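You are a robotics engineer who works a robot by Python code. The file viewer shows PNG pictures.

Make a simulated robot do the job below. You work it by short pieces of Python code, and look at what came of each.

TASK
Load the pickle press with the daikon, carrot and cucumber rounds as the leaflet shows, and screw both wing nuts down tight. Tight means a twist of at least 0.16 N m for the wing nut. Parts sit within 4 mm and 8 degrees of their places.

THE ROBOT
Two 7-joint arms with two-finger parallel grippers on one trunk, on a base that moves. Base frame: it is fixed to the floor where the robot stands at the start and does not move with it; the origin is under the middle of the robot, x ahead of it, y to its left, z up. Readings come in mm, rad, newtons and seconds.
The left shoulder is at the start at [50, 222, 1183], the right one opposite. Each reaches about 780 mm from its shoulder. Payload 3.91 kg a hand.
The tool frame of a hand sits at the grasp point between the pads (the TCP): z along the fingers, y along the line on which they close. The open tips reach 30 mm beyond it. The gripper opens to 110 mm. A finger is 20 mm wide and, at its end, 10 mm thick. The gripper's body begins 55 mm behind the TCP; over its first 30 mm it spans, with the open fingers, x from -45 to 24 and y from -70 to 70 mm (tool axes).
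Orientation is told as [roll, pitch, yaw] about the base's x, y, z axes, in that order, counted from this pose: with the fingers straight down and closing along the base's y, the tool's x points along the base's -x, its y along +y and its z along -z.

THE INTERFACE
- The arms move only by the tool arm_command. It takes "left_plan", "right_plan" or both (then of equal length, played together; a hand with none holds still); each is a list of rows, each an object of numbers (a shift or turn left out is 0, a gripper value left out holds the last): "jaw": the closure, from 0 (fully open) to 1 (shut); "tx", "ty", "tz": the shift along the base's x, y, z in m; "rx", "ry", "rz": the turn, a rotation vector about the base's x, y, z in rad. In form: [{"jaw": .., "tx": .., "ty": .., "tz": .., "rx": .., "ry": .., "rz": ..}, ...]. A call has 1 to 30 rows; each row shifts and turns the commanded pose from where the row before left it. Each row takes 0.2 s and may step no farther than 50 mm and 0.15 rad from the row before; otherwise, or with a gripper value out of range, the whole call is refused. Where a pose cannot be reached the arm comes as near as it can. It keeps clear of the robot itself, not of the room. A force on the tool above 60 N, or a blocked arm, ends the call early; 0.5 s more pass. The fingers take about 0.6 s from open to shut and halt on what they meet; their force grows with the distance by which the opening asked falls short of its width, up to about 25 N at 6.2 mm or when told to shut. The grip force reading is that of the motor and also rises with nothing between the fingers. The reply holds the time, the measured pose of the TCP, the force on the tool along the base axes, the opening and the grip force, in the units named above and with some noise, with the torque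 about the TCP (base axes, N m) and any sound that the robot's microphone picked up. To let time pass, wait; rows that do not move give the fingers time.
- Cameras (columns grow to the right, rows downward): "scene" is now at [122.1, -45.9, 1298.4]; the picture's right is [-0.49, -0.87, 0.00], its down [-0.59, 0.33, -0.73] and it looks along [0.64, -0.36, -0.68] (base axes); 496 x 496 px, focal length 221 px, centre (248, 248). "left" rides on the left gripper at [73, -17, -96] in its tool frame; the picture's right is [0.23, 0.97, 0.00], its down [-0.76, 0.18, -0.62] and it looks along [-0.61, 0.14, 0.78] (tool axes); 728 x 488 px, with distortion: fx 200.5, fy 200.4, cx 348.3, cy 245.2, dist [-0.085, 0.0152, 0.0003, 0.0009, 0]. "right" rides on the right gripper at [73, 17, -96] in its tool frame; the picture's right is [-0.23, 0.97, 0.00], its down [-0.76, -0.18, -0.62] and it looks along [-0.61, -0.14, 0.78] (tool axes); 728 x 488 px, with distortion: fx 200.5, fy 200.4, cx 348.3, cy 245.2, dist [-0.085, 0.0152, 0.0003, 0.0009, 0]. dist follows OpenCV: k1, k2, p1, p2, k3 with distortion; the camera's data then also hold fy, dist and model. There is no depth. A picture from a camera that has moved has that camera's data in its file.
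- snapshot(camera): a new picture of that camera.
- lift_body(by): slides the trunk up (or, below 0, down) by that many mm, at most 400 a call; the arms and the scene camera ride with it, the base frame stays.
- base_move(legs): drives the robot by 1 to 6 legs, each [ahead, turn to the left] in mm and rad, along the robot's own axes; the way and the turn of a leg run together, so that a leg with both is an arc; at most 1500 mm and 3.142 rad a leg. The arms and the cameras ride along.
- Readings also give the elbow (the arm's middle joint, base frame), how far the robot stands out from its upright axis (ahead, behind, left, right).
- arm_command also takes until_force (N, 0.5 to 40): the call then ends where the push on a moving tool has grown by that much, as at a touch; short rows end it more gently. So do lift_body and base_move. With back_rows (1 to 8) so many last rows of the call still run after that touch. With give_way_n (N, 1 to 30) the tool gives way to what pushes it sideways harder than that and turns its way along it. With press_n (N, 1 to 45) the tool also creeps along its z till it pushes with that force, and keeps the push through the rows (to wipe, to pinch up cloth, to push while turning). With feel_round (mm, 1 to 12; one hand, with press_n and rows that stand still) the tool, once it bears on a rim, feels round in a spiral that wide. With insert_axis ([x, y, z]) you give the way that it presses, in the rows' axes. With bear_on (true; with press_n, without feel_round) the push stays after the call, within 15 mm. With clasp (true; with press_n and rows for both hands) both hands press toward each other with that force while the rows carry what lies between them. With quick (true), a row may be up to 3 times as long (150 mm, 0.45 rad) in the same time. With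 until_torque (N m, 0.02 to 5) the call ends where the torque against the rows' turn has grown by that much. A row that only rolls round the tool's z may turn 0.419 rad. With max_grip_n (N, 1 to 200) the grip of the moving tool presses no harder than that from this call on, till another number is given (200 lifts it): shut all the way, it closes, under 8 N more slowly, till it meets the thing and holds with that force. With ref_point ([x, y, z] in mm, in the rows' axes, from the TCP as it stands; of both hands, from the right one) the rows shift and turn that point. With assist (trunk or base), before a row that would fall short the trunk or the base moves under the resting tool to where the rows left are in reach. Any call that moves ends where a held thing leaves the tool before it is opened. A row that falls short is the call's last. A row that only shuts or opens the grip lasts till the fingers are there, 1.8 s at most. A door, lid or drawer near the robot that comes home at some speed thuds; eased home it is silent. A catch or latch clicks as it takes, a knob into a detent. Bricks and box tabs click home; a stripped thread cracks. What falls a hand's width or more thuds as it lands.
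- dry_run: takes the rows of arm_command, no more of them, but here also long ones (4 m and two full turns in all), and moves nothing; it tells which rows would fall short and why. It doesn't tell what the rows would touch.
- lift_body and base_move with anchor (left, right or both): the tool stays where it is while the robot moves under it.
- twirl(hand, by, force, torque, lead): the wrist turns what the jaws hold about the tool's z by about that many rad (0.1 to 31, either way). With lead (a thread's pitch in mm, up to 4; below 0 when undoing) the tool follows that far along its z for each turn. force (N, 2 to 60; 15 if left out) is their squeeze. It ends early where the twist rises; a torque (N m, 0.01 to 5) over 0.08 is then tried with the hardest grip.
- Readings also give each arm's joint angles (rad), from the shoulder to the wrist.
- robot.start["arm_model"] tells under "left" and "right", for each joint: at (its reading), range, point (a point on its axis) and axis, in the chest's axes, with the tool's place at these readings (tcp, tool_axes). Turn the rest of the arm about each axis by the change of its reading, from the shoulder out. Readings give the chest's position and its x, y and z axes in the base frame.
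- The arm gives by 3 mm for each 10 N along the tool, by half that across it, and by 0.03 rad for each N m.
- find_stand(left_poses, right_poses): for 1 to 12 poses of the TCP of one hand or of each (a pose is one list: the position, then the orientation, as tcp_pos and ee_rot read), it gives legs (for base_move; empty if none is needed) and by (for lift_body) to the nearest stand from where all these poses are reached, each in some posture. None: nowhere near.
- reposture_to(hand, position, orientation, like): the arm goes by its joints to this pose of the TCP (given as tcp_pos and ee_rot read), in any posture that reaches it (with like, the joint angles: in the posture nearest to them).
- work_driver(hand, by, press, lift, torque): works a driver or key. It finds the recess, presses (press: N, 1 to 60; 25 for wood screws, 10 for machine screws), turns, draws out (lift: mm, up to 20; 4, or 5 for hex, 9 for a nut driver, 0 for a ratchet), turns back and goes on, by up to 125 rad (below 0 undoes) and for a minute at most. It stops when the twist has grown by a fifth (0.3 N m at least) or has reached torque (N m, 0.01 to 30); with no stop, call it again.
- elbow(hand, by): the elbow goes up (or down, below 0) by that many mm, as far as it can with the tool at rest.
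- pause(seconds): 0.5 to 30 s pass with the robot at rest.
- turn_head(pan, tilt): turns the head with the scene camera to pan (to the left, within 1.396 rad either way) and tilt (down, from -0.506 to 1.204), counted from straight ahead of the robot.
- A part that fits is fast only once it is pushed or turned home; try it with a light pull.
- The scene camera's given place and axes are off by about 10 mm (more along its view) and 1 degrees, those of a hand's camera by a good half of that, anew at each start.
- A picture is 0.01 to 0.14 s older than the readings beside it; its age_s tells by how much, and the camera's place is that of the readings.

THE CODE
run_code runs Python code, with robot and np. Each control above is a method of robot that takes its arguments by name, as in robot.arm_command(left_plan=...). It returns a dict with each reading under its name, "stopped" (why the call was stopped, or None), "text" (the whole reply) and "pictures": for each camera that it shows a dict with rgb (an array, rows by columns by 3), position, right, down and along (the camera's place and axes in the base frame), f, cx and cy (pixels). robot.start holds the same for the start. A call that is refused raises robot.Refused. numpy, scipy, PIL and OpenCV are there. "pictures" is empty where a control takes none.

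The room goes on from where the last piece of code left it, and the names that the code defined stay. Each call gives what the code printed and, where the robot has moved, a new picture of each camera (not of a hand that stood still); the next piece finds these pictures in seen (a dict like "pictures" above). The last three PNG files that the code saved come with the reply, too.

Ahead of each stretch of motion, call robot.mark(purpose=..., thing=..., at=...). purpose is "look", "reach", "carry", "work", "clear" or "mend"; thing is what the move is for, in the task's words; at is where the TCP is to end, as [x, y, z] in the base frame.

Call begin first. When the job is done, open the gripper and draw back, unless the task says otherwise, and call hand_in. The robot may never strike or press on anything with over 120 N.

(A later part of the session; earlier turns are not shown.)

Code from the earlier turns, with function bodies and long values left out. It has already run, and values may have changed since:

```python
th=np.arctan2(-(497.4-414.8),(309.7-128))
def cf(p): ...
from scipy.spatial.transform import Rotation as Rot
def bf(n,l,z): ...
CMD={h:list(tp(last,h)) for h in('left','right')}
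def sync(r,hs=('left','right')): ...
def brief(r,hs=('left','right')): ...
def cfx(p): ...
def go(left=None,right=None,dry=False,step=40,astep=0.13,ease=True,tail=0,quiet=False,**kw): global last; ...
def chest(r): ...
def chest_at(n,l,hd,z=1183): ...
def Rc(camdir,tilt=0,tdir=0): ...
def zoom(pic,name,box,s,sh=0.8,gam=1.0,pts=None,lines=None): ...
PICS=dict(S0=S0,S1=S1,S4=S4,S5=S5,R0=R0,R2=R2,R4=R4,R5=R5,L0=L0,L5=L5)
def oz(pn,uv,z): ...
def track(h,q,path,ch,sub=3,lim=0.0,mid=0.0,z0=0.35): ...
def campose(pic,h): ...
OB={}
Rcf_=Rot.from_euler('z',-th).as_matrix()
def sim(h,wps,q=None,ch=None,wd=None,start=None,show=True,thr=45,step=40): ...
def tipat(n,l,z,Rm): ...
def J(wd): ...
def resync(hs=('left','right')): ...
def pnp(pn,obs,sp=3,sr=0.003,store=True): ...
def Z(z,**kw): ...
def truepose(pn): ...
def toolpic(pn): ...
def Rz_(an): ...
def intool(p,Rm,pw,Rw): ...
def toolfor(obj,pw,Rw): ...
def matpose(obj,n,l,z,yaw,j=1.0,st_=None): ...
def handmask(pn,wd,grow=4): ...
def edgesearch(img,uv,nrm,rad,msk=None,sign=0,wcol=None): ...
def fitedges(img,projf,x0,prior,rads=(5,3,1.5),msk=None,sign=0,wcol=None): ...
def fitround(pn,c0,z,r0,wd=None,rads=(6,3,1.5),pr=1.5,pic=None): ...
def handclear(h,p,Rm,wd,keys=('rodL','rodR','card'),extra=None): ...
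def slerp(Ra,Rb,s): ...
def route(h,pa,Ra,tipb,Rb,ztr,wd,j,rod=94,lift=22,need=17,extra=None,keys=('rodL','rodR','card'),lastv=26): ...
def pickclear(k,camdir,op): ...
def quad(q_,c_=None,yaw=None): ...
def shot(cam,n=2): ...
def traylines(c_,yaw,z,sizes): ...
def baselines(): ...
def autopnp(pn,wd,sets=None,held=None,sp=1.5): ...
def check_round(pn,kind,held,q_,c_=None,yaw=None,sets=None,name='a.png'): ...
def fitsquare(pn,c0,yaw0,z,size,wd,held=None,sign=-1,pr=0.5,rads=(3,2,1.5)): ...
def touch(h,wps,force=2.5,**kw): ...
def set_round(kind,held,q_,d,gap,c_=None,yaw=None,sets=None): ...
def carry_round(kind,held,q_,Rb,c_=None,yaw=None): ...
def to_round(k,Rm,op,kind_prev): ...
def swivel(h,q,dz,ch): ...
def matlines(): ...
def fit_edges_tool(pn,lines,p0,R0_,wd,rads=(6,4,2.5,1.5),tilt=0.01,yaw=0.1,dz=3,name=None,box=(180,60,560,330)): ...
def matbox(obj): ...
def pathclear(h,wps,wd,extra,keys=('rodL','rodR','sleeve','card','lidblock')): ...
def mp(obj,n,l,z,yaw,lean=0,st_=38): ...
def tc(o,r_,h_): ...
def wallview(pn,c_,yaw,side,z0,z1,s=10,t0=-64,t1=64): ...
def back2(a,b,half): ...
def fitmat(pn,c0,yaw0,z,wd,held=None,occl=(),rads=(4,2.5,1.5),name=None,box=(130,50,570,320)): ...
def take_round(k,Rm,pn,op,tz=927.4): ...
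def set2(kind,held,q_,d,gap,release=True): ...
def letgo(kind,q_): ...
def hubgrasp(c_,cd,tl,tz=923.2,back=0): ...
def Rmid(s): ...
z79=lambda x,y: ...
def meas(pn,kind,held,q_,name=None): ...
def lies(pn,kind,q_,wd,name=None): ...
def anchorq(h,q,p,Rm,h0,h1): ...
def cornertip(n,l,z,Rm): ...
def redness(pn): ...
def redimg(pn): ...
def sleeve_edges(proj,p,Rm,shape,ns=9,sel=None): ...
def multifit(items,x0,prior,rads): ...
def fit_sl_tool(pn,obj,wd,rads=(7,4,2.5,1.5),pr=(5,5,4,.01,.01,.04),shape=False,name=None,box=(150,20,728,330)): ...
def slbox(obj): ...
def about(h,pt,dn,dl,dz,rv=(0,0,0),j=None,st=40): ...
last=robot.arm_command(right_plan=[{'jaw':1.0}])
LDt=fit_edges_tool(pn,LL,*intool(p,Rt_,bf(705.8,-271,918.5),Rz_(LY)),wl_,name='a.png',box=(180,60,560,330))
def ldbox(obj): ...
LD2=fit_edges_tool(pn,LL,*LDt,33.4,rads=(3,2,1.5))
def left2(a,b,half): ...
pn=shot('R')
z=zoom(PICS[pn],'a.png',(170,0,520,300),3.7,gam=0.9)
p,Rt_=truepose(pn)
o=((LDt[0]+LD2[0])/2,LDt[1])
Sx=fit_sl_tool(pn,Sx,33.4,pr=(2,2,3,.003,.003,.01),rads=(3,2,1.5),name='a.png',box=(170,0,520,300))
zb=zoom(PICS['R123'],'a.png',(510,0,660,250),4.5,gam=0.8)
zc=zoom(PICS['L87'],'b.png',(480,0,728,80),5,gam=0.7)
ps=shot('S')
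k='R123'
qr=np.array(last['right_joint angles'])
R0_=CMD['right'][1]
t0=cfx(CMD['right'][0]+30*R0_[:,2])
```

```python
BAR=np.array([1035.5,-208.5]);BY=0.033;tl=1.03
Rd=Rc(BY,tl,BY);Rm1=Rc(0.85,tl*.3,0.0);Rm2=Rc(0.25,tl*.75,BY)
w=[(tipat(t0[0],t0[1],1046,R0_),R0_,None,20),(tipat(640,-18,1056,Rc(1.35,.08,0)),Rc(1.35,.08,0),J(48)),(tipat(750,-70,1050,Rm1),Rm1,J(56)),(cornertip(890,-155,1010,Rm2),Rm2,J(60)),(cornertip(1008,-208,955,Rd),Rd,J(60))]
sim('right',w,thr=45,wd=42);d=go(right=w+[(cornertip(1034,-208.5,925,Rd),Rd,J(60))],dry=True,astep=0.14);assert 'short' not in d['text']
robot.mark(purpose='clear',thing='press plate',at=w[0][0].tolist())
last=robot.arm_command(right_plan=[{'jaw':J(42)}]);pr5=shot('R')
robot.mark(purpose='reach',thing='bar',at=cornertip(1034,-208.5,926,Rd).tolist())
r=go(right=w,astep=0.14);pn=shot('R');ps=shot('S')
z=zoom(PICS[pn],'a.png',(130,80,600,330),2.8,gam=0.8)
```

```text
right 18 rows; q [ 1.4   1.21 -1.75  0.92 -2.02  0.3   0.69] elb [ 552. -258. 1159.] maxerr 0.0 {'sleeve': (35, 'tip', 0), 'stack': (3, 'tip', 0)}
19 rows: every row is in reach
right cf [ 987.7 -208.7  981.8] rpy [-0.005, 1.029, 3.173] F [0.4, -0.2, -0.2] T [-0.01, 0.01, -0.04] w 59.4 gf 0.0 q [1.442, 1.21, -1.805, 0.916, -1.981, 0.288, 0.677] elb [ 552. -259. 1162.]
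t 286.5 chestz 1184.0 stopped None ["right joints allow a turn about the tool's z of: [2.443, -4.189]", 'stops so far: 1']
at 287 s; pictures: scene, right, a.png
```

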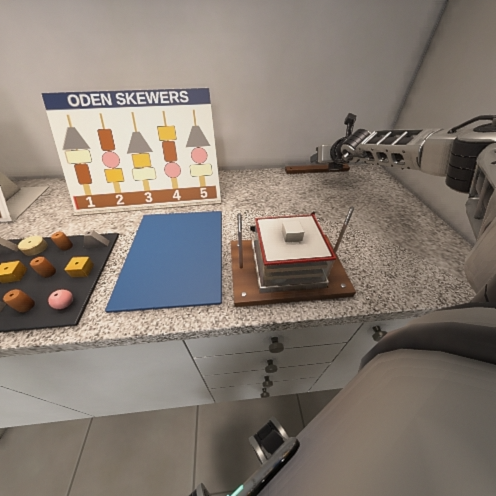

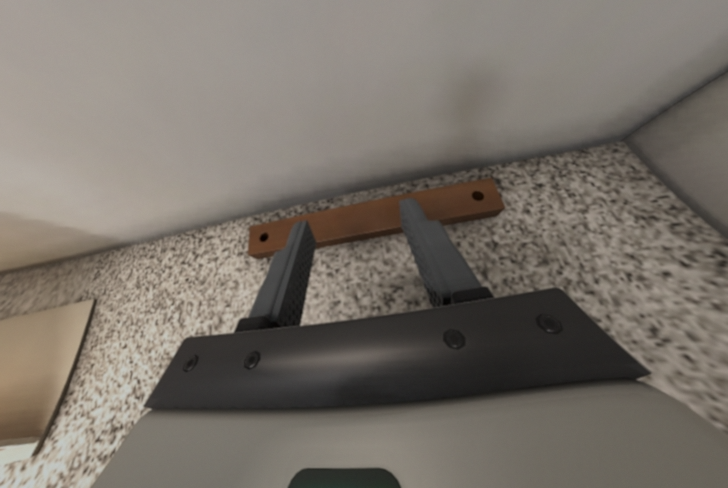

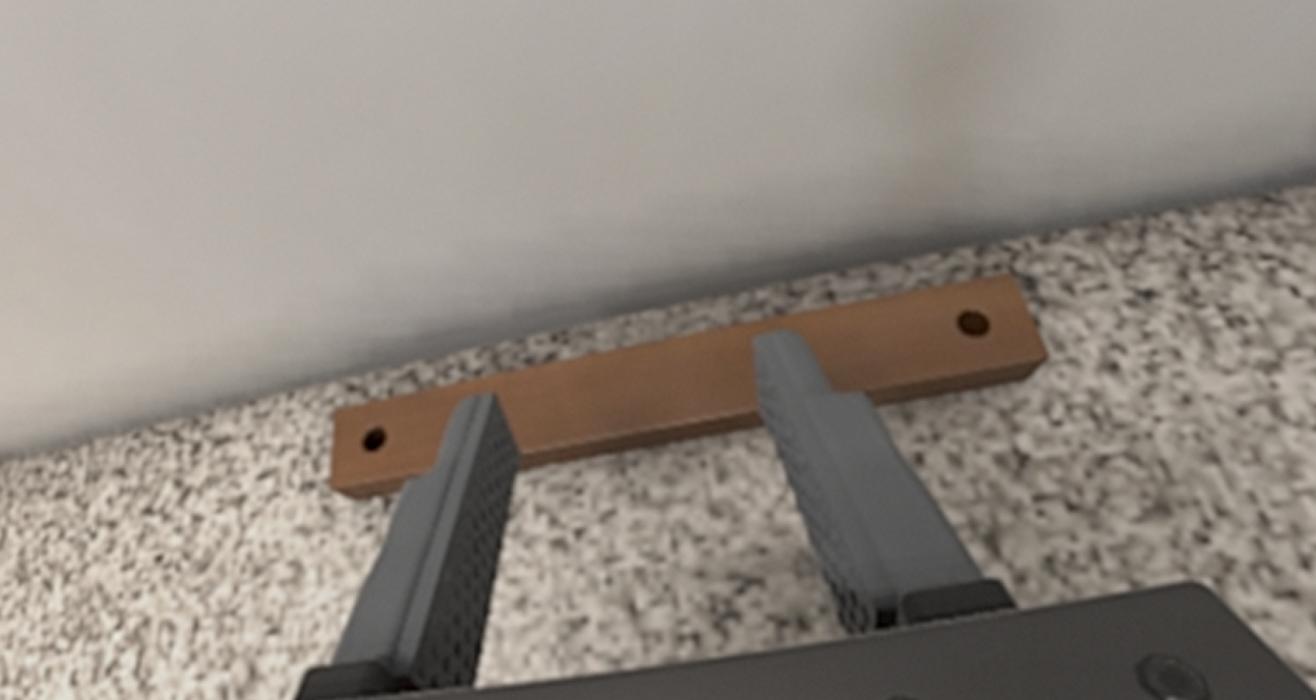

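```python
for zt in(925,927,929):
    hL,hR=oz(pn,z(374,439),zt),oz(pn,z(973,323),zt);print(zt,hL,hR,np.linalg.norm(hL-hR).round(1),[oz(pn,z(*u),zt)[:2] for u in((331,411),(1014,273),(1047,356),(330,484))])
print('wall',[oz(pn,z(*u),911)[:2] for u in((330,382),(700,300),(1050,233))])
p,Rt_=campose(PICS[pn],'right');print('corner now',cfx(p+Rt_@[-10,0,30]),'cmd',cfx(CMD['right'][0]+CMD['right'][1]@[-10,0,30]))
sim('right',[(cornertip(1036,-208.5,926,Rd),Rd,J(60))],thr=60);
```

```text
925 [1035.7 -112.6  925. ] [1040.7 -311.7  925. ] 199.2 [array([1050.3,  -93.4]), array([1056. , -329.5]), array([1025.9, -328.7]), array([1021.4,  -96.1])]
927 [1034.7 -114.   927. ] [1039.6 -310.6  927. ] 196.7 [array([1049.1,  -95.1]), array([1054.7, -328.1]), array([1025. , -327.4]), array([1020.6,  -97.7])]
929 [1033.7 -115.4  929. ] [1038.5 -309.5  929. ] 194.2 [array([1047.9,  -96.7]), array([1053.4, -326.8]), array([1024.1, -326.1]), array([1019.7,  -99.3])]
wall [array([1072.6,  -80. ]), array([1076.2, -232. ]), array([1079. , -356.2])]
corner now [1008.09 -208.95  956.57] cmd [1008. -208.  955.]
right 2 rows; q [ 1.28  1.02 -1.68  0.56 -1.42  0.23  0.08] elb [ 577. -209. 1133.] maxerr 0.0 {'rodR': (50, 'elbow', 1), 'wallB': (32, 'tip', 1), 'counter': (29, 'body', 1)}
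at 287 s; pictures: none, as the robot has not moved
```

```python
Rd=Rc(0.025,tl,0.025)
go(right=[(cornertip(1036,-211,936,Rd),Rd,J(60),20)],quiet=True,ease=False)
r=touch('right',[(cornertip(1040,-211,929,Rd),Rd,J(60),5),(cornertip(1040,-211,918,Rd),Rd,J(60),4)],4);brief(r,['right'])
pn=shot('R');p,Rt_=campose(PICS[pn],'right');print('corner now',cfx(p+Rt_@[-10,0,30]),'cmd',cfx(CMD['right'][0]+CMD['right'][1]@[-10,0,30]))
z=zoom(PICS[pn],'a.png',(130,80,600,330),2.8,gam=0.8)
```

```text
right cf [1021.  -211.1  949.9] rpy [0.0, 1.03, 3.167] F [-0.6, 0.6, 1.3] T [-0.02, -0.02, -0.02] w 59.4 gf 0.1 q [1.243, 0.953, -1.564, 0.428, -1.299, 0.262, -0.122] elb [ 580. -192. 1124.]
t 288.9 chestz 1183.9 stopped stopped in row 5 (right hand): the force on the tool changed by as much as was asked; the commanded pose now lies on the row's line, as far along as the tool got ["right joints allow a turn about the tool's z of: [3.84, -2.967]", 'stops so far: 1', "stopped in row 5 (right hand): the force on the tool changed by as much as was asked; the commanded pose now lies on the row's line, as far along as the tool got"]
corner now [1040.57 -210.35  925.48] cmd [1040.   -211.    925.74]
at 289 s; pictures: scene, right, a.png
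```

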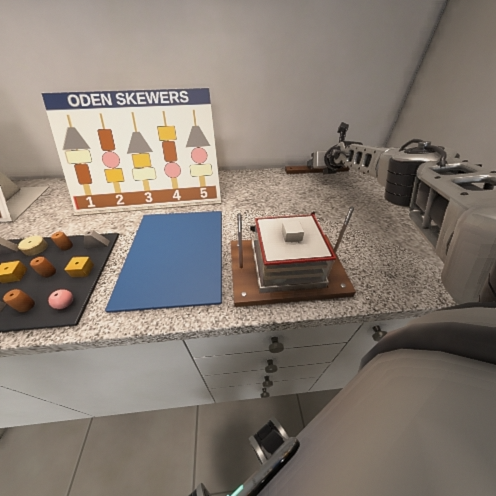

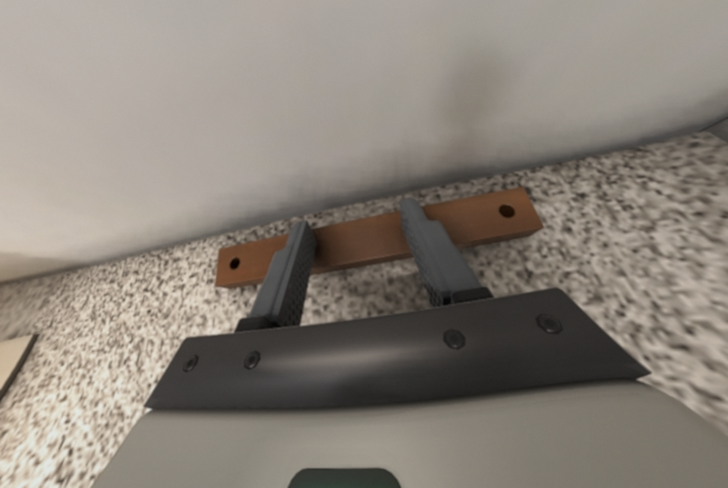

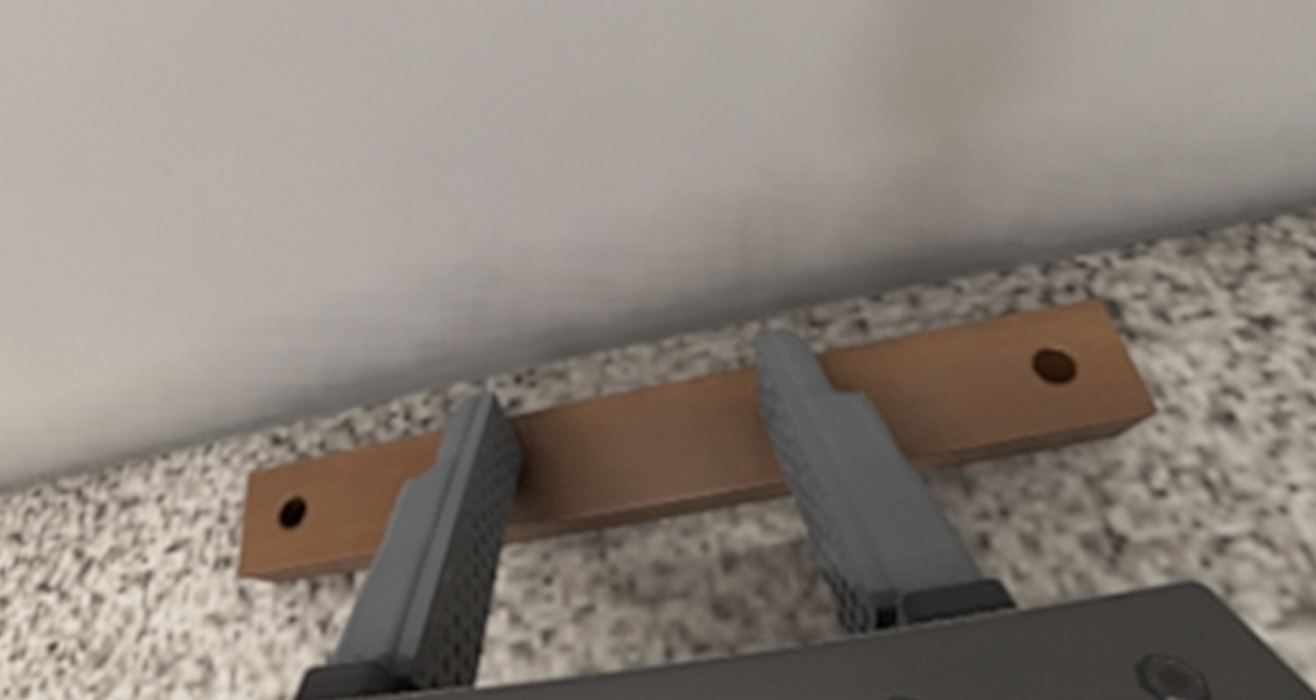

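```python
robot.mark(purpose='work',thing='bar',at=cornertip(850,-205,926,Rd).tolist())
dv=bf(-10,0,0)/1000
rows=[{'tx':0.0}]*2+[{'tx':float(dv[0]),'ty':float(dv[1])}]*2
r=robot.arm_command(right_plan=rows,press_n=6,insert_axis=[0,0,-1]);last=r;sync(r,['right']);brief(r,['right'])
pn=shot('R');z=zoom(PICS[pn],'a.png',(130,80,600,330),2.8,gam=0.8)
```

```text
right cf [1000.  -211.3  949.4] rpy [0.0, 1.039, 3.166] F [-0.1, 0.5, 5.6] T [-0.08, -0.14, 0.02] w 59.4 gf 0.1 q [1.367, 1.089, -1.874, 0.716, -1.758, 0.169, 0.545] elb [ 568. -227. 1146.]
t 290.2 chestz 1185.4 stopped None ["right joints allow a turn about the tool's z of: [2.618, -3.84]", 'stops so far: 1']
at 290 s; pictures: scene, right, a.png
```

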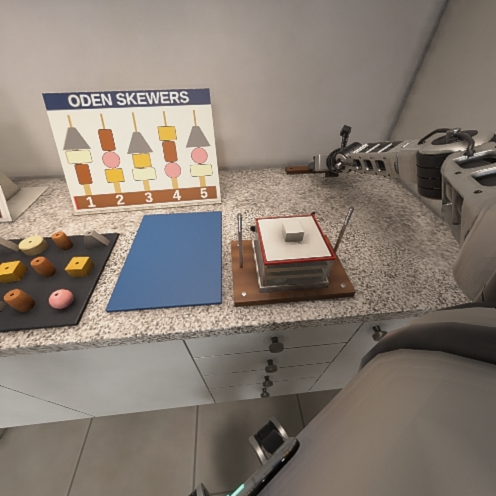

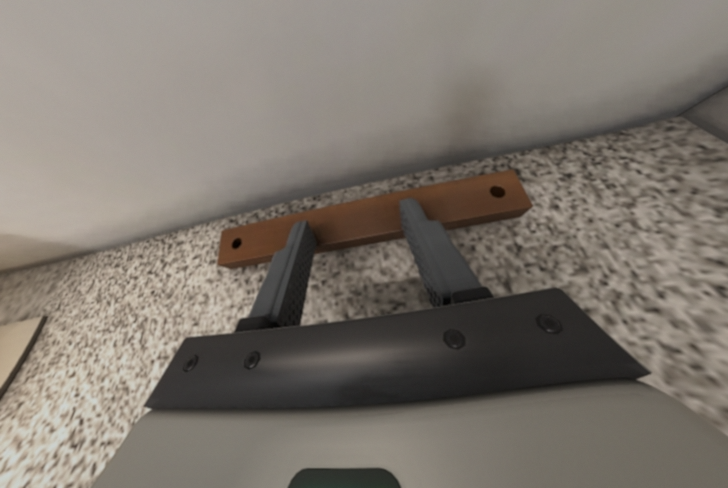

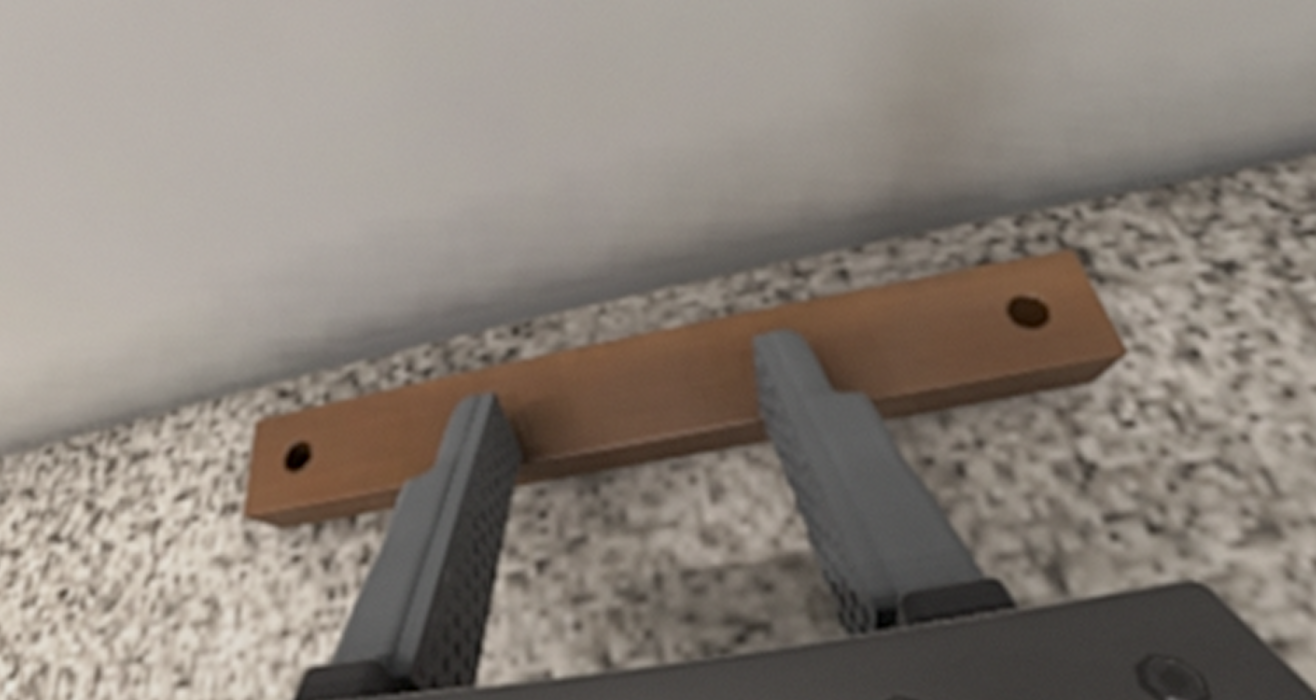

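```python
zt=925.5
hL,hR=oz(pn,z(298,456),zt),oz(pn,z(1028,312),zt);print(hL,hR,np.linalg.norm(hL-hR).round(1),[oz(pn,z(*u),zt)[:2] for u in((258,421),(1076,251),(1126,352),(246,516))])
print('wall',[oz(pn,z(*u),910.5)[:2] for u in((260,385),(700,283),(1100,200))])
p,Rt_=campose(PICS[pn],'right');print('corner now',cfx(p+Rt_@[-10,0,30]))
zoom(PICS['S127'],'a.png',(270,195,305,230),25,gam=0.6);zoom(PICS['R95'],'b.png',(110,215,185,290),12,gam=0.8)
qr=np.array(last['right_joint angles']);Rd0=CMD['right'][1]
for HD in(0.54,0.7,0.8,0.9):
 for tl2 in(0.85,0.95,1.03):
    ch=chest_at(149,81,HD);Rd=Rc(0.025,tl2,0.025);ph=cornertip(1022,-211,945,Rd)
    q0=track('right',qr,[(ph,Rd,None)],chest(last),3,0.5,0.003,0.35)[-1][0];q0=anchorq('right',q0,ph,Rd,0.54,HD)
    w=[(cornertip(1055,-211,935,Rd),Rd,J(60)),(cornertip(1060,-211,921,Rd),Rd,J(60))]
    print(HD,tl2,end=' ');q3=sim('right',w,q=q0,ch=ch,thr=45)
```

```text
[1032.4 -111.   925.5] [1035.5 -308.9  925.5] 197.9 [array([1047.1,  -94.3]), array([1050.6, -326.8]), array([1020.7, -326.3]), array([1016.5,  -95. ])]
wall [array([1071.5,  -77.3]), array([1073.6, -233.3]), array([1077. , -352.7])]
corner now [1021.17 -210.12  924.84]
0.54 0.85 right 2 rows; q [2.97 1.7  0.52 0.03 0.9  1.3  0.05] elb [ 435. -349. 1139.] maxerr 1074.1 {'wallR': (-163, 'fore', 1), 'wallB': (6, 'tip', 1), 'counter': (40, 'body', 1)}
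0.54 0.95 right 2 rows; q [ 2.85  0.2   0.48  0.03  0.82  2.01 -0.95] elb [ 399. -108. 1466.] maxerr 870.8 {'wallB': (7, 'tip', 1), 'counter': (31, 'body', 1)}
0.54 1.03 right 2 rows; q [ 1.02  1.03 -1.41  0.33 -1.29  0.16 -0.38] elb [ 557. -219. 1097.] maxerr 141.5 {'rodR': (17, 'elbow', 0), 'wallB': (9, 'tip', 1), 'counter': (24, 'body', 1)}
0.7 0.85 right 2 rows; q [ 2.86 -0.4  -0.35  0.03  0.06  2.01 -2.41] elb [ 296.   75. 1448.] maxerr 1186.9 {'rodR': (18, 'elbow', 0), 'wallB': (6, 'tip', 1), 'counter': (40, 'body', 1)}
0.7 0.95 right 2 rows; q [ 1.54  0.46 -1.02  0.03 -0.63  0.95 -1.25] elb [ 615.   32. 1184.] maxerr 531.3 {'rodR': (44, 'elbow', 0), 'card': (16, 'fore', 1), 'wallB': (7, 'tip', 1), 'counter': (31, 'body', 1)}
0.7 1.03 right 2 rows; q [ 1.1   1.07 -1.33  0.26 -0.98  0.32 -0.55] elb [ 603. -155. 1114.] maxerr 0.0 {'rodR': (-2, 'elbow', 1), 'wallB': (9, 'tip', 1), 'counter': (24, 'body', 1)}
0.8 0.85 right 2 rows; q [ 1.26  1.28 -1.64  0.39 -0.93  0.52 -0.42] elb [ 613. -160. 1149.] maxerr 26.0 {'rodR': (30, 'upper', 1), 'wallB': (6, 'tip', 1), 'counter': (40, 'body', 1)}
0.8 0.95 right 2 rows; q [ 1.09  1.21 -1.51  0.28 -0.79  0.4  -0.53] elb [ 615. -147. 1126.] maxerr 0.0 {'rodR': (6, 'elbow', 1), 'wallB': (7, 'tip', 1), 'counter': (31, 'body', 1)}
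0.8 1.03 right 2 rows; q [ 0.99  1.29 -1.45  0.46 -0.79  0.24 -0.5 ] elb [ 605. -171. 1129.] maxerr 0.0 {'rodR': (20, 'elbow', 1), 'wallB': (9, 'tip', 1), 'counter': (24, 'body', 1)}
0.9 0.85 right 2 rows; q [ 1.09  1.39 -1.77  0.33 -0.57  0.44 -0.49] elb [ 619. -150. 1147.] maxerr 29.0 {'rodR': (24, 'upper', 1), 'wallB': (6, 'tip', 1), 'counter': (40, 'body', 1)}
0.9 0.95 right 2 rows; q [ 1.09  1.38 -1.84  0.4  -0.33  0.33 -0.67] elb [ 620. -147. 1144.] maxerr 0.0 {'rodR': (21, 'upper', 1), 'wallB': (7, 'tip', 1), 'counter': (31, 'body', 1)}
0.9 1.03 right 2 rows; q [ 1.1   1.43 -1.9   0.53  0.02  0.19 -0.98] elb [ 614. -160. 1150.] maxerr 0.0 {'rodR': (29, 'upper', 1), 'wallB': (9, 'tip', 1), 'counter': (24, 'body', 1)}
at 290 s; pictures: a.png, b.png
```

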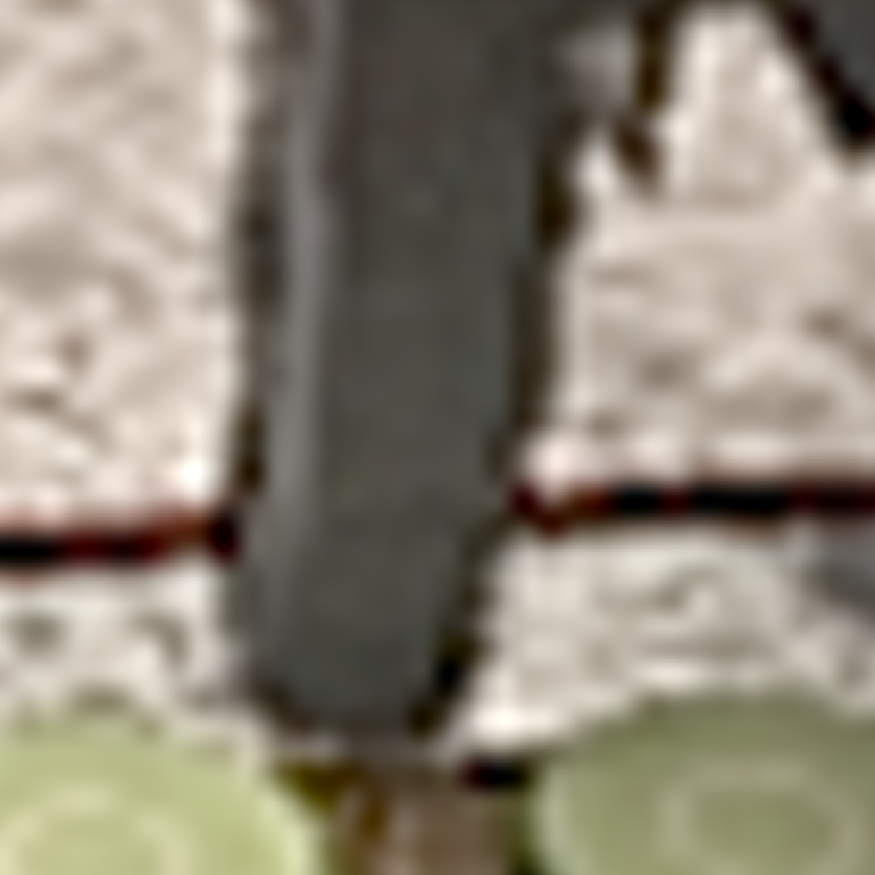

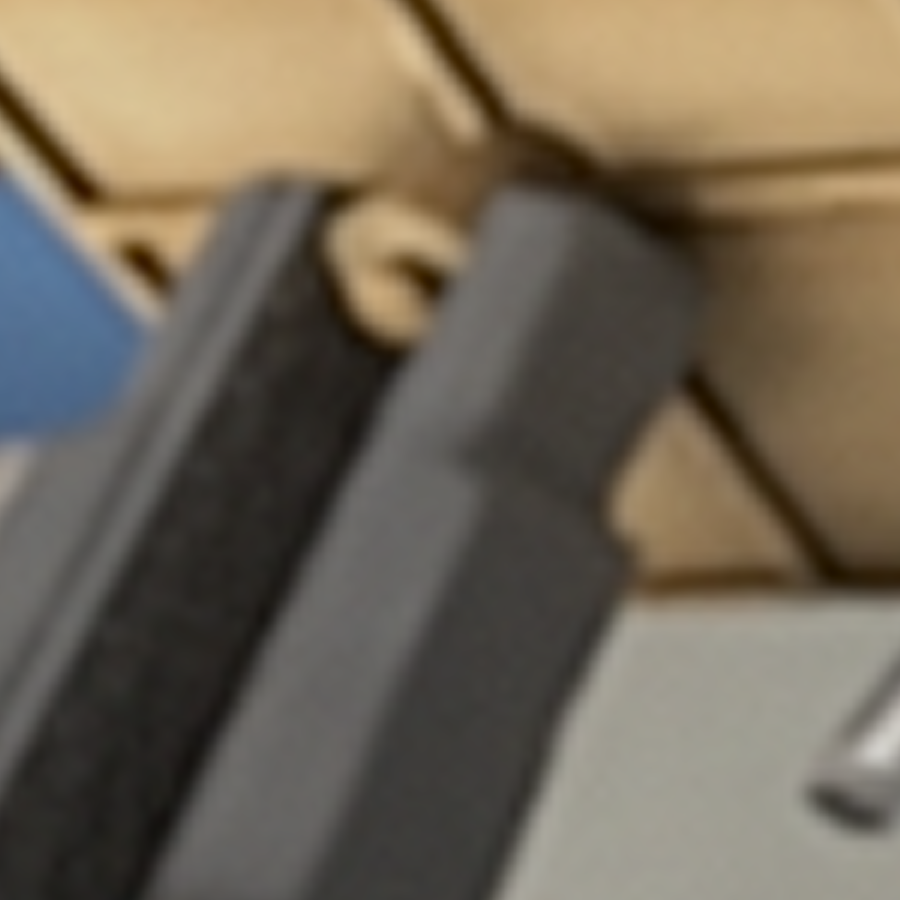

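```python
def anchor2(h,q,p,Rm,a,b):
    for s in np.linspace(0,1,12)[1:]:
        hd,zz=np.array(a)*(1-s)+np.array(b)*s;q=track(h,q,[(p,Rm,None)],chest_at(149,81,hd,zz),3,0.5,0.003,0.35)[-1][0]
    return q
for HD in(0.54,0.7,0.85):
 for zz in(1185,1150,1110):
    tl2=1.03;ch=chest_at(149,81,HD,zz);Rd=Rc(0.02,tl2,0.02);ph=cornertip(1022,-211,935,Rd)
    q0=anchor2('right',qr,ph,Rd,(0.54,1185),(HD,zz))
    w=[(cornertip(1040,-211,933,Rd),Rd,J(60)),(cornertip(1055,-211,930,Rd),Rd,J(60)),(cornertip(1056,-211,921,Rd),Rd,J(60))]
    print(HD,zz,end=' ');q3=sim('right',w,q=q0,ch=ch,thr=60,step=8)
d=go(right=w,dry=True)
```

```text
0.54 1185 right 7 rows; q [1.47 2.57 1.61 0.03 1.72 2.01 3.  ] elb [ 159. -342. 1211.] maxerr 1088.6 {'rodR': (-1, 'elbow', 3), 'wallR': (-174, 'fore', 6), 'wallB': (13, 'tip', 6), 'counter': (24, 'body', 6)}
0.54 1150 right 7 rows; q [2.67 2.57 0.97 0.03 1.11 0.81 0.75] elb [ 272. -277.  925.] maxerr 939.6 {'rodR': (-14, 'elbow', 4), 'sleeve': (54, 'elbow', 4), 'wallR': (-40, 'fore', 6), 'wallB': (13, 'tip', 6), 'counter': (24, 'body', 6)}
0.54 1110 right 7 rows; q [ 1.39  0.9  -1.48  0.29 -1.35  0.43 -0.23] elb [ 589. -173. 1077.] maxerr 0.0 {'rodR': (-5, 'elbow', 6), 'sleeve': (46, 'upper', 6), 'wallB': (13, 'tip', 6), 'counter': (24, 'body', 6)}
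0.7 1185 right 7 rows; q [ 1.08  1.13 -1.37  0.39 -1.09  0.27 -0.37] elb [ 598. -172. 1120.] maxerr 0.0 {'rodR': (13, 'elbow', 6), 'wallB': (13, 'tip', 6), 'counter': (24, 'body', 6)}
0.7 1150 right 7 rows; q [ 1.23  1.23 -1.55  0.54 -1.29  0.29 -0.09] elb [ 593. -193. 1111.] maxerr 0.0 {'rodR': (23, 'upper', 6), 'wallB': (13, 'tip', 6), 'counter': (24, 'body', 6)}
0.7 1110 right 7 rows; q [ 1.38  1.29 -1.6   0.64 -1.47  0.37  0.05] elb [ 588. -206. 1090.] maxerr 0.0 {'rodR': (23, 'upper', 6), 'sleeve': (59, 'upper', 6), 'wallB': (13, 'tip', 6), 'counter': (24, 'body', 6)}
0.85 1185 right 7 rows; q [ 0.91  1.4  -1.48  0.56 -0.65  0.18 -0.52] elb [ 604. -176. 1143.] maxerr 0.0 {'rodR': (32, 'upper', 6), 'wallB': (13, 'tip', 6), 'counter': (24, 'body', 6)}
0.85 1150 right 7 rows; q [ 1.2   1.48 -1.71  0.67 -1.01  0.21 -0.19] elb [ 598. -190. 1130.] maxerr 0.0 {'rodR': (27, 'upper', 6), 'wallB': (13, 'tip', 6), 'counter': (24, 'body', 6)}
0.85 1110 right 7 rows; q [ 1.36  1.54 -1.68  0.75 -1.36  0.32  0.03] elb [ 590. -203. 1102.] maxerr 0.0 {'rodR': (18, 'upper', 6), 'sleeve': (54, 'upper', 6), 'wallB': (13, 'tip', 6), 'counter': (24, 'body', 6)}
2 rows: right hand would fall short: row 2 (row 2: the arm is stretched; short by 13.0 mm and 0.0 rad; the last pose is in reach with the trunk moved by -50.0 mm; with assist the robot looks for a place from which the rows are in reach)
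at 290 s; pictures: scene
```

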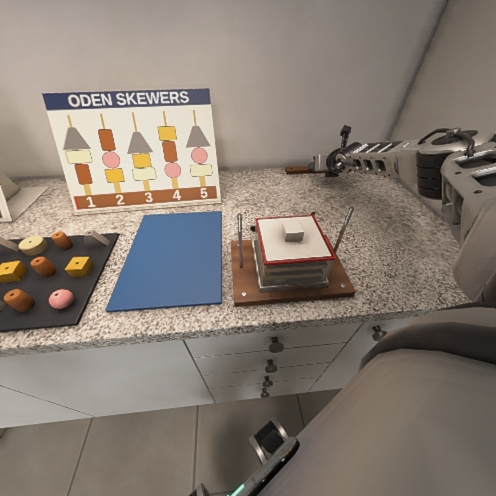

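```python
Rd=Rc(0.02,1.03,0.02)
robot.mark(purpose='mend',thing='bar',at=cornertip(1056,-211,922,Rd).tolist())
r=go(right=[(cornertip(1018,-214,942,Rd),Rd,J(60),12)],quiet=True)
r=robot.base_move(legs=[[0,0.29]],anchor='right');last=r;print(r['stopped'],cf(np.r_[r['robot x, y, heading'][:2],0]),r['robot x, y, heading'][2]-th)
resync();brief(last,['right','left'])
pn=shot('R');z=zoom(PICS[pn],'a.png',(130,80,600,330),2.8,gam=0.8)
```

```text
None [152.  75.   0.] 0.8366689576539492
right cf [ 999.9 -207.4  964.8] rpy [-0.001, 1.021, 3.175] F [0.3, -0.4, -0.4] T [-0.02, 0.01, 0.0] w 59.4 gf 0.0 q [1.293, 1.618, -1.826, 0.993, -1.895, 0.15, 0.696] elb [ 574. -231. 1178.]
left cf [ 110.3  512.  1071.2] rpy [-0.003, -0.003, 0.354] F [0.2, 0.4, 0.2] T [-0.02, -0.03, 0.0] w 44.1 gf 0.1 q [1.436, 1.471, -1.119, 2.297, 1.777, -1.813, 0.363] elb [-166.  496. 1188.]
t 294.6 chestz 1183.9 stopped None ['stops so far: 1']
at 295 s; pictures: scene, right, left, a.png
```

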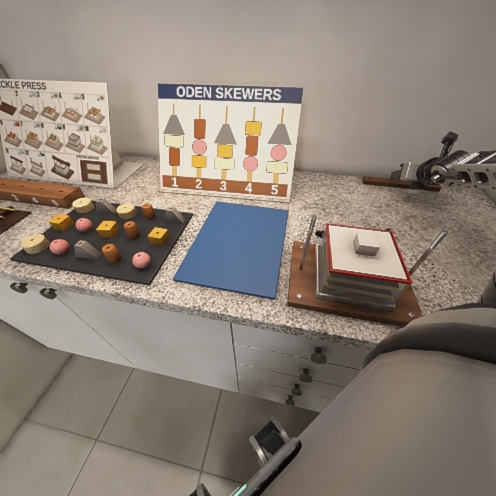

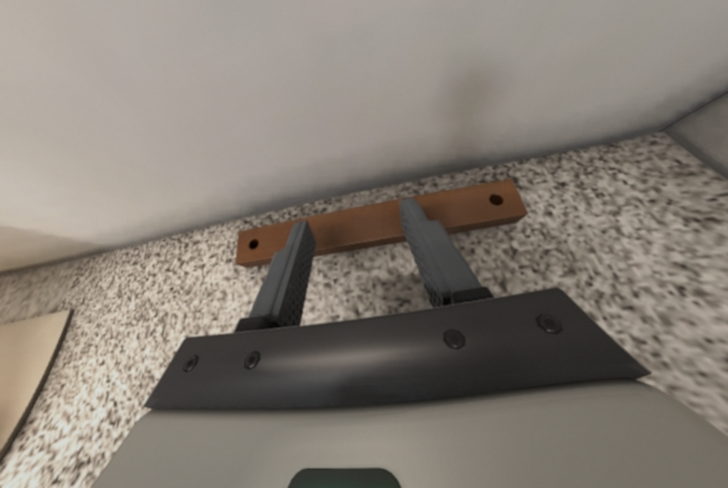

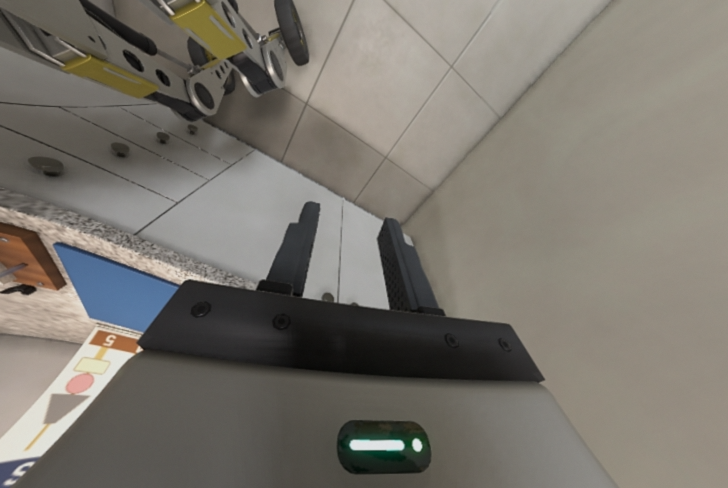

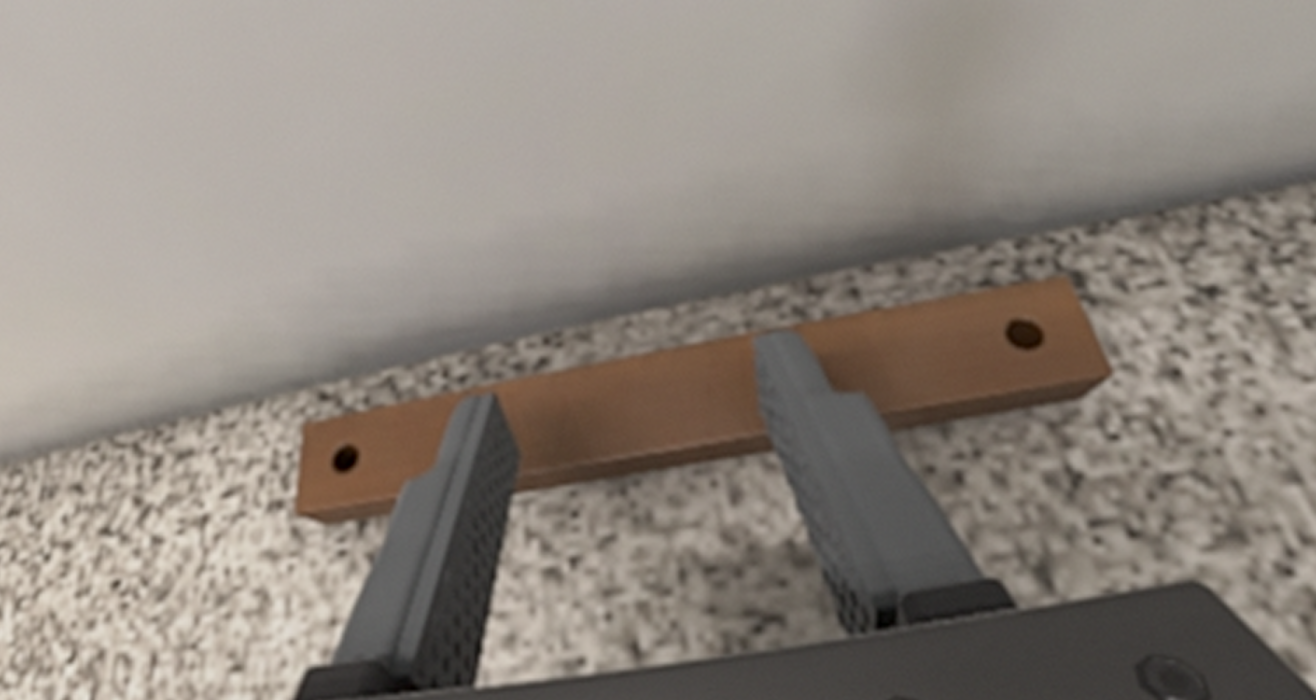

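```python
for zt in(924,926):
    hL,hR=oz(pn,z(345,459),zt),oz(pn,z(1024,335),zt);print(hL,hR,np.linalg.norm(hL-hR).round(1),[oz(pn,z(*u),zt)[:2] for u in((305,425),(1067,277),(1111,373),(296,513))])
print('wall',[oz(pn,z(*u),910)[:2] for u in((300,388),(700,297),(1100,218))])
p,Rt_=campose(PICS[pn],'right');print('corner now',cfx(p+Rt_@[-10,0,30]),'cmd',cfx(CMD['right'][0]+CMD['right'][1]@[-10,0,30]))
for tl2 in(0.98,1.02):
    Rd=Rc(0.018,tl2,0.018);w=[(cornertip(1045,-211,937,Rd),Rd,J(60)),(cornertip(1057,-211,931,Rd),Rd,J(60)),(cornertip(1057,-211,920,Rd),Rd,J(60))]
    sim('right',w,thr=50,step=8);d=go(right=w,dry=True,step=10)
```

```text
[1033.5 -111.1  924. ] [1036.8 -312.3  924. ] 201.2 [array([1048.4,  -94.3]), array([1052.6, -329.9]), array([1021.9, -329.9]), array([1017.9,  -94.5])]
[1032.5 -112.6  926. ] [1035.8 -311.1  926. ] 198.5 [array([1047.2,  -96. ]), array([1051.3, -328.4]), array([1021.2, -328.4]), array([1017.2,  -96.2])]
wall [array([1072.7,  -77.8]), array([1076.9, -229. ]), array([1080.7, -358.6])]
corner now [1019.19 -206.32  939.85] cmd [1019.7  -206.51  940.22]
right 8 rows; q [ 1.03  1.37 -1.58  0.53 -0.81  0.25 -0.37] elb [ 609. -175. 1144.] maxerr 0.0 {'rodR': (31, 'upper', 7), 'wallB': (11, 'tip', 5), 'counter': (27, 'body', 7)}
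7 rows: every row is in reach
right 8 rows; q [ 0.98  1.39 -1.54  0.58 -0.78  0.18 -0.4 ] elb [ 606. -181. 1144.] maxerr 0.0 {'rodR': (34, 'upper', 7), 'wallB': (12, 'tip', 7), 'counter': (24, 'body', 7)}
7 rows: every row is in reach
at 295 s; pictures: scene
```

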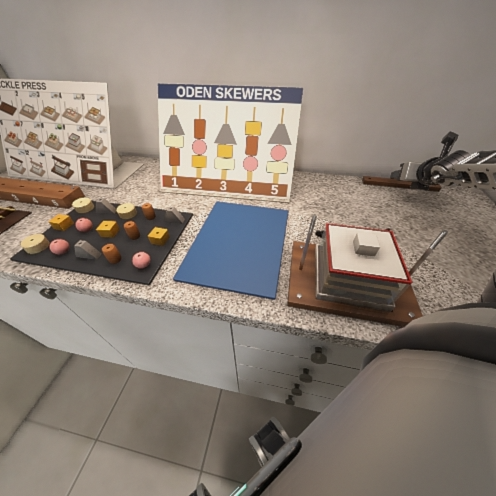

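```python
Rd=Rc(0.018,0.99,0.018)
go(right=[(cornertip(1044,-211,938,Rd),Rd,J(60),16),(cornertip(1054,-211,933,Rd),Rd,J(60),8)],quiet=True,ease=False)
r=touch('right',[(cornertip(1056.5,-211,928,Rd),Rd,J(60),4),(cornertip(1056.5,-211,916,Rd),Rd,J(60),4)],4);brief(r,['right'])
pn0=shot('R');p,Rt_=campose(PICS[pn0],'right');cz=cfx(p+Rt_@[-10,0,30]);print('corner now',cz)
zoom(PICS[pn0],'b.png',(130,80,600,330),2.8,gam=0.8)
if 916.5<cz[2]<924:
    robot.mark(purpose='work',thing='bar',at=cornertip(870,-205,920,Rd).tolist())
    dv=bf(-12.5,0,0)/1000
    r=robot.arm_command(right_plan=[{'tx':0.0}]+[{'tx':float(dv[0]),'ty':float(dv[1])}]*2,press_n=5,insert_axis=[0,0,-1]);last=r;sync(r,['right']);brief(r,['right'])
    pn=shot('R');z=zoom(PICS[pn],'a.png',(130,80,600,330),2.8,gam=0.8);p,Rt_=campose(PICS[pn],'right');print('corner now',cfx(p+Rt_@[-10,0,30]))
```

```text
right cf [1038.2 -210.7  947.1] rpy [-0.003, 0.99, 3.16] F [-0.3, -0.1, 0.2] T [0.0, 0.0, 0.02] w 59.4 gf 0.0 q [1.045, 1.365, -1.611, 0.525, -0.763, 0.239, -0.408] elb [ 610. -173. 1140.]
t 297.6 chestz 1183.8 stopped stopped in row 5 (right hand): the force on the tool changed by as much as was asked; the commanded pose now lies on the row's line, as far along as the tool got ["right joints allow a turn about the tool's z of: [4.014, -2.793]", 'stops so far: 1', "stopped in row 5 (right hand): the force on the tool changed by as much as was asked; the commanded pose now lies on the row's line, as far along as the tool got"]
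corner now [1057.31 -210.62  920.63]
right cf [1016.1 -212.3  945.8] rpy [0.001, 1.0, 3.161] F [1.5, -1.5, 5.0] T [-0.09, -0.06, 0.03] w 59.1 gf 0.1 q [1.239, 1.506, -1.871, 0.805, -1.218, 0.117, 0.108] elb [ 593. -206. 1166.]
t 298.6 chestz 1183.9 stopped None ["right joints allow a turn about the tool's z of: [3.316, -3.142]", 'stops so far: 1']
corner now [1033.22 -210.93  920.39]
at 299 s; pictures: scene, right, b.png, a.png
```

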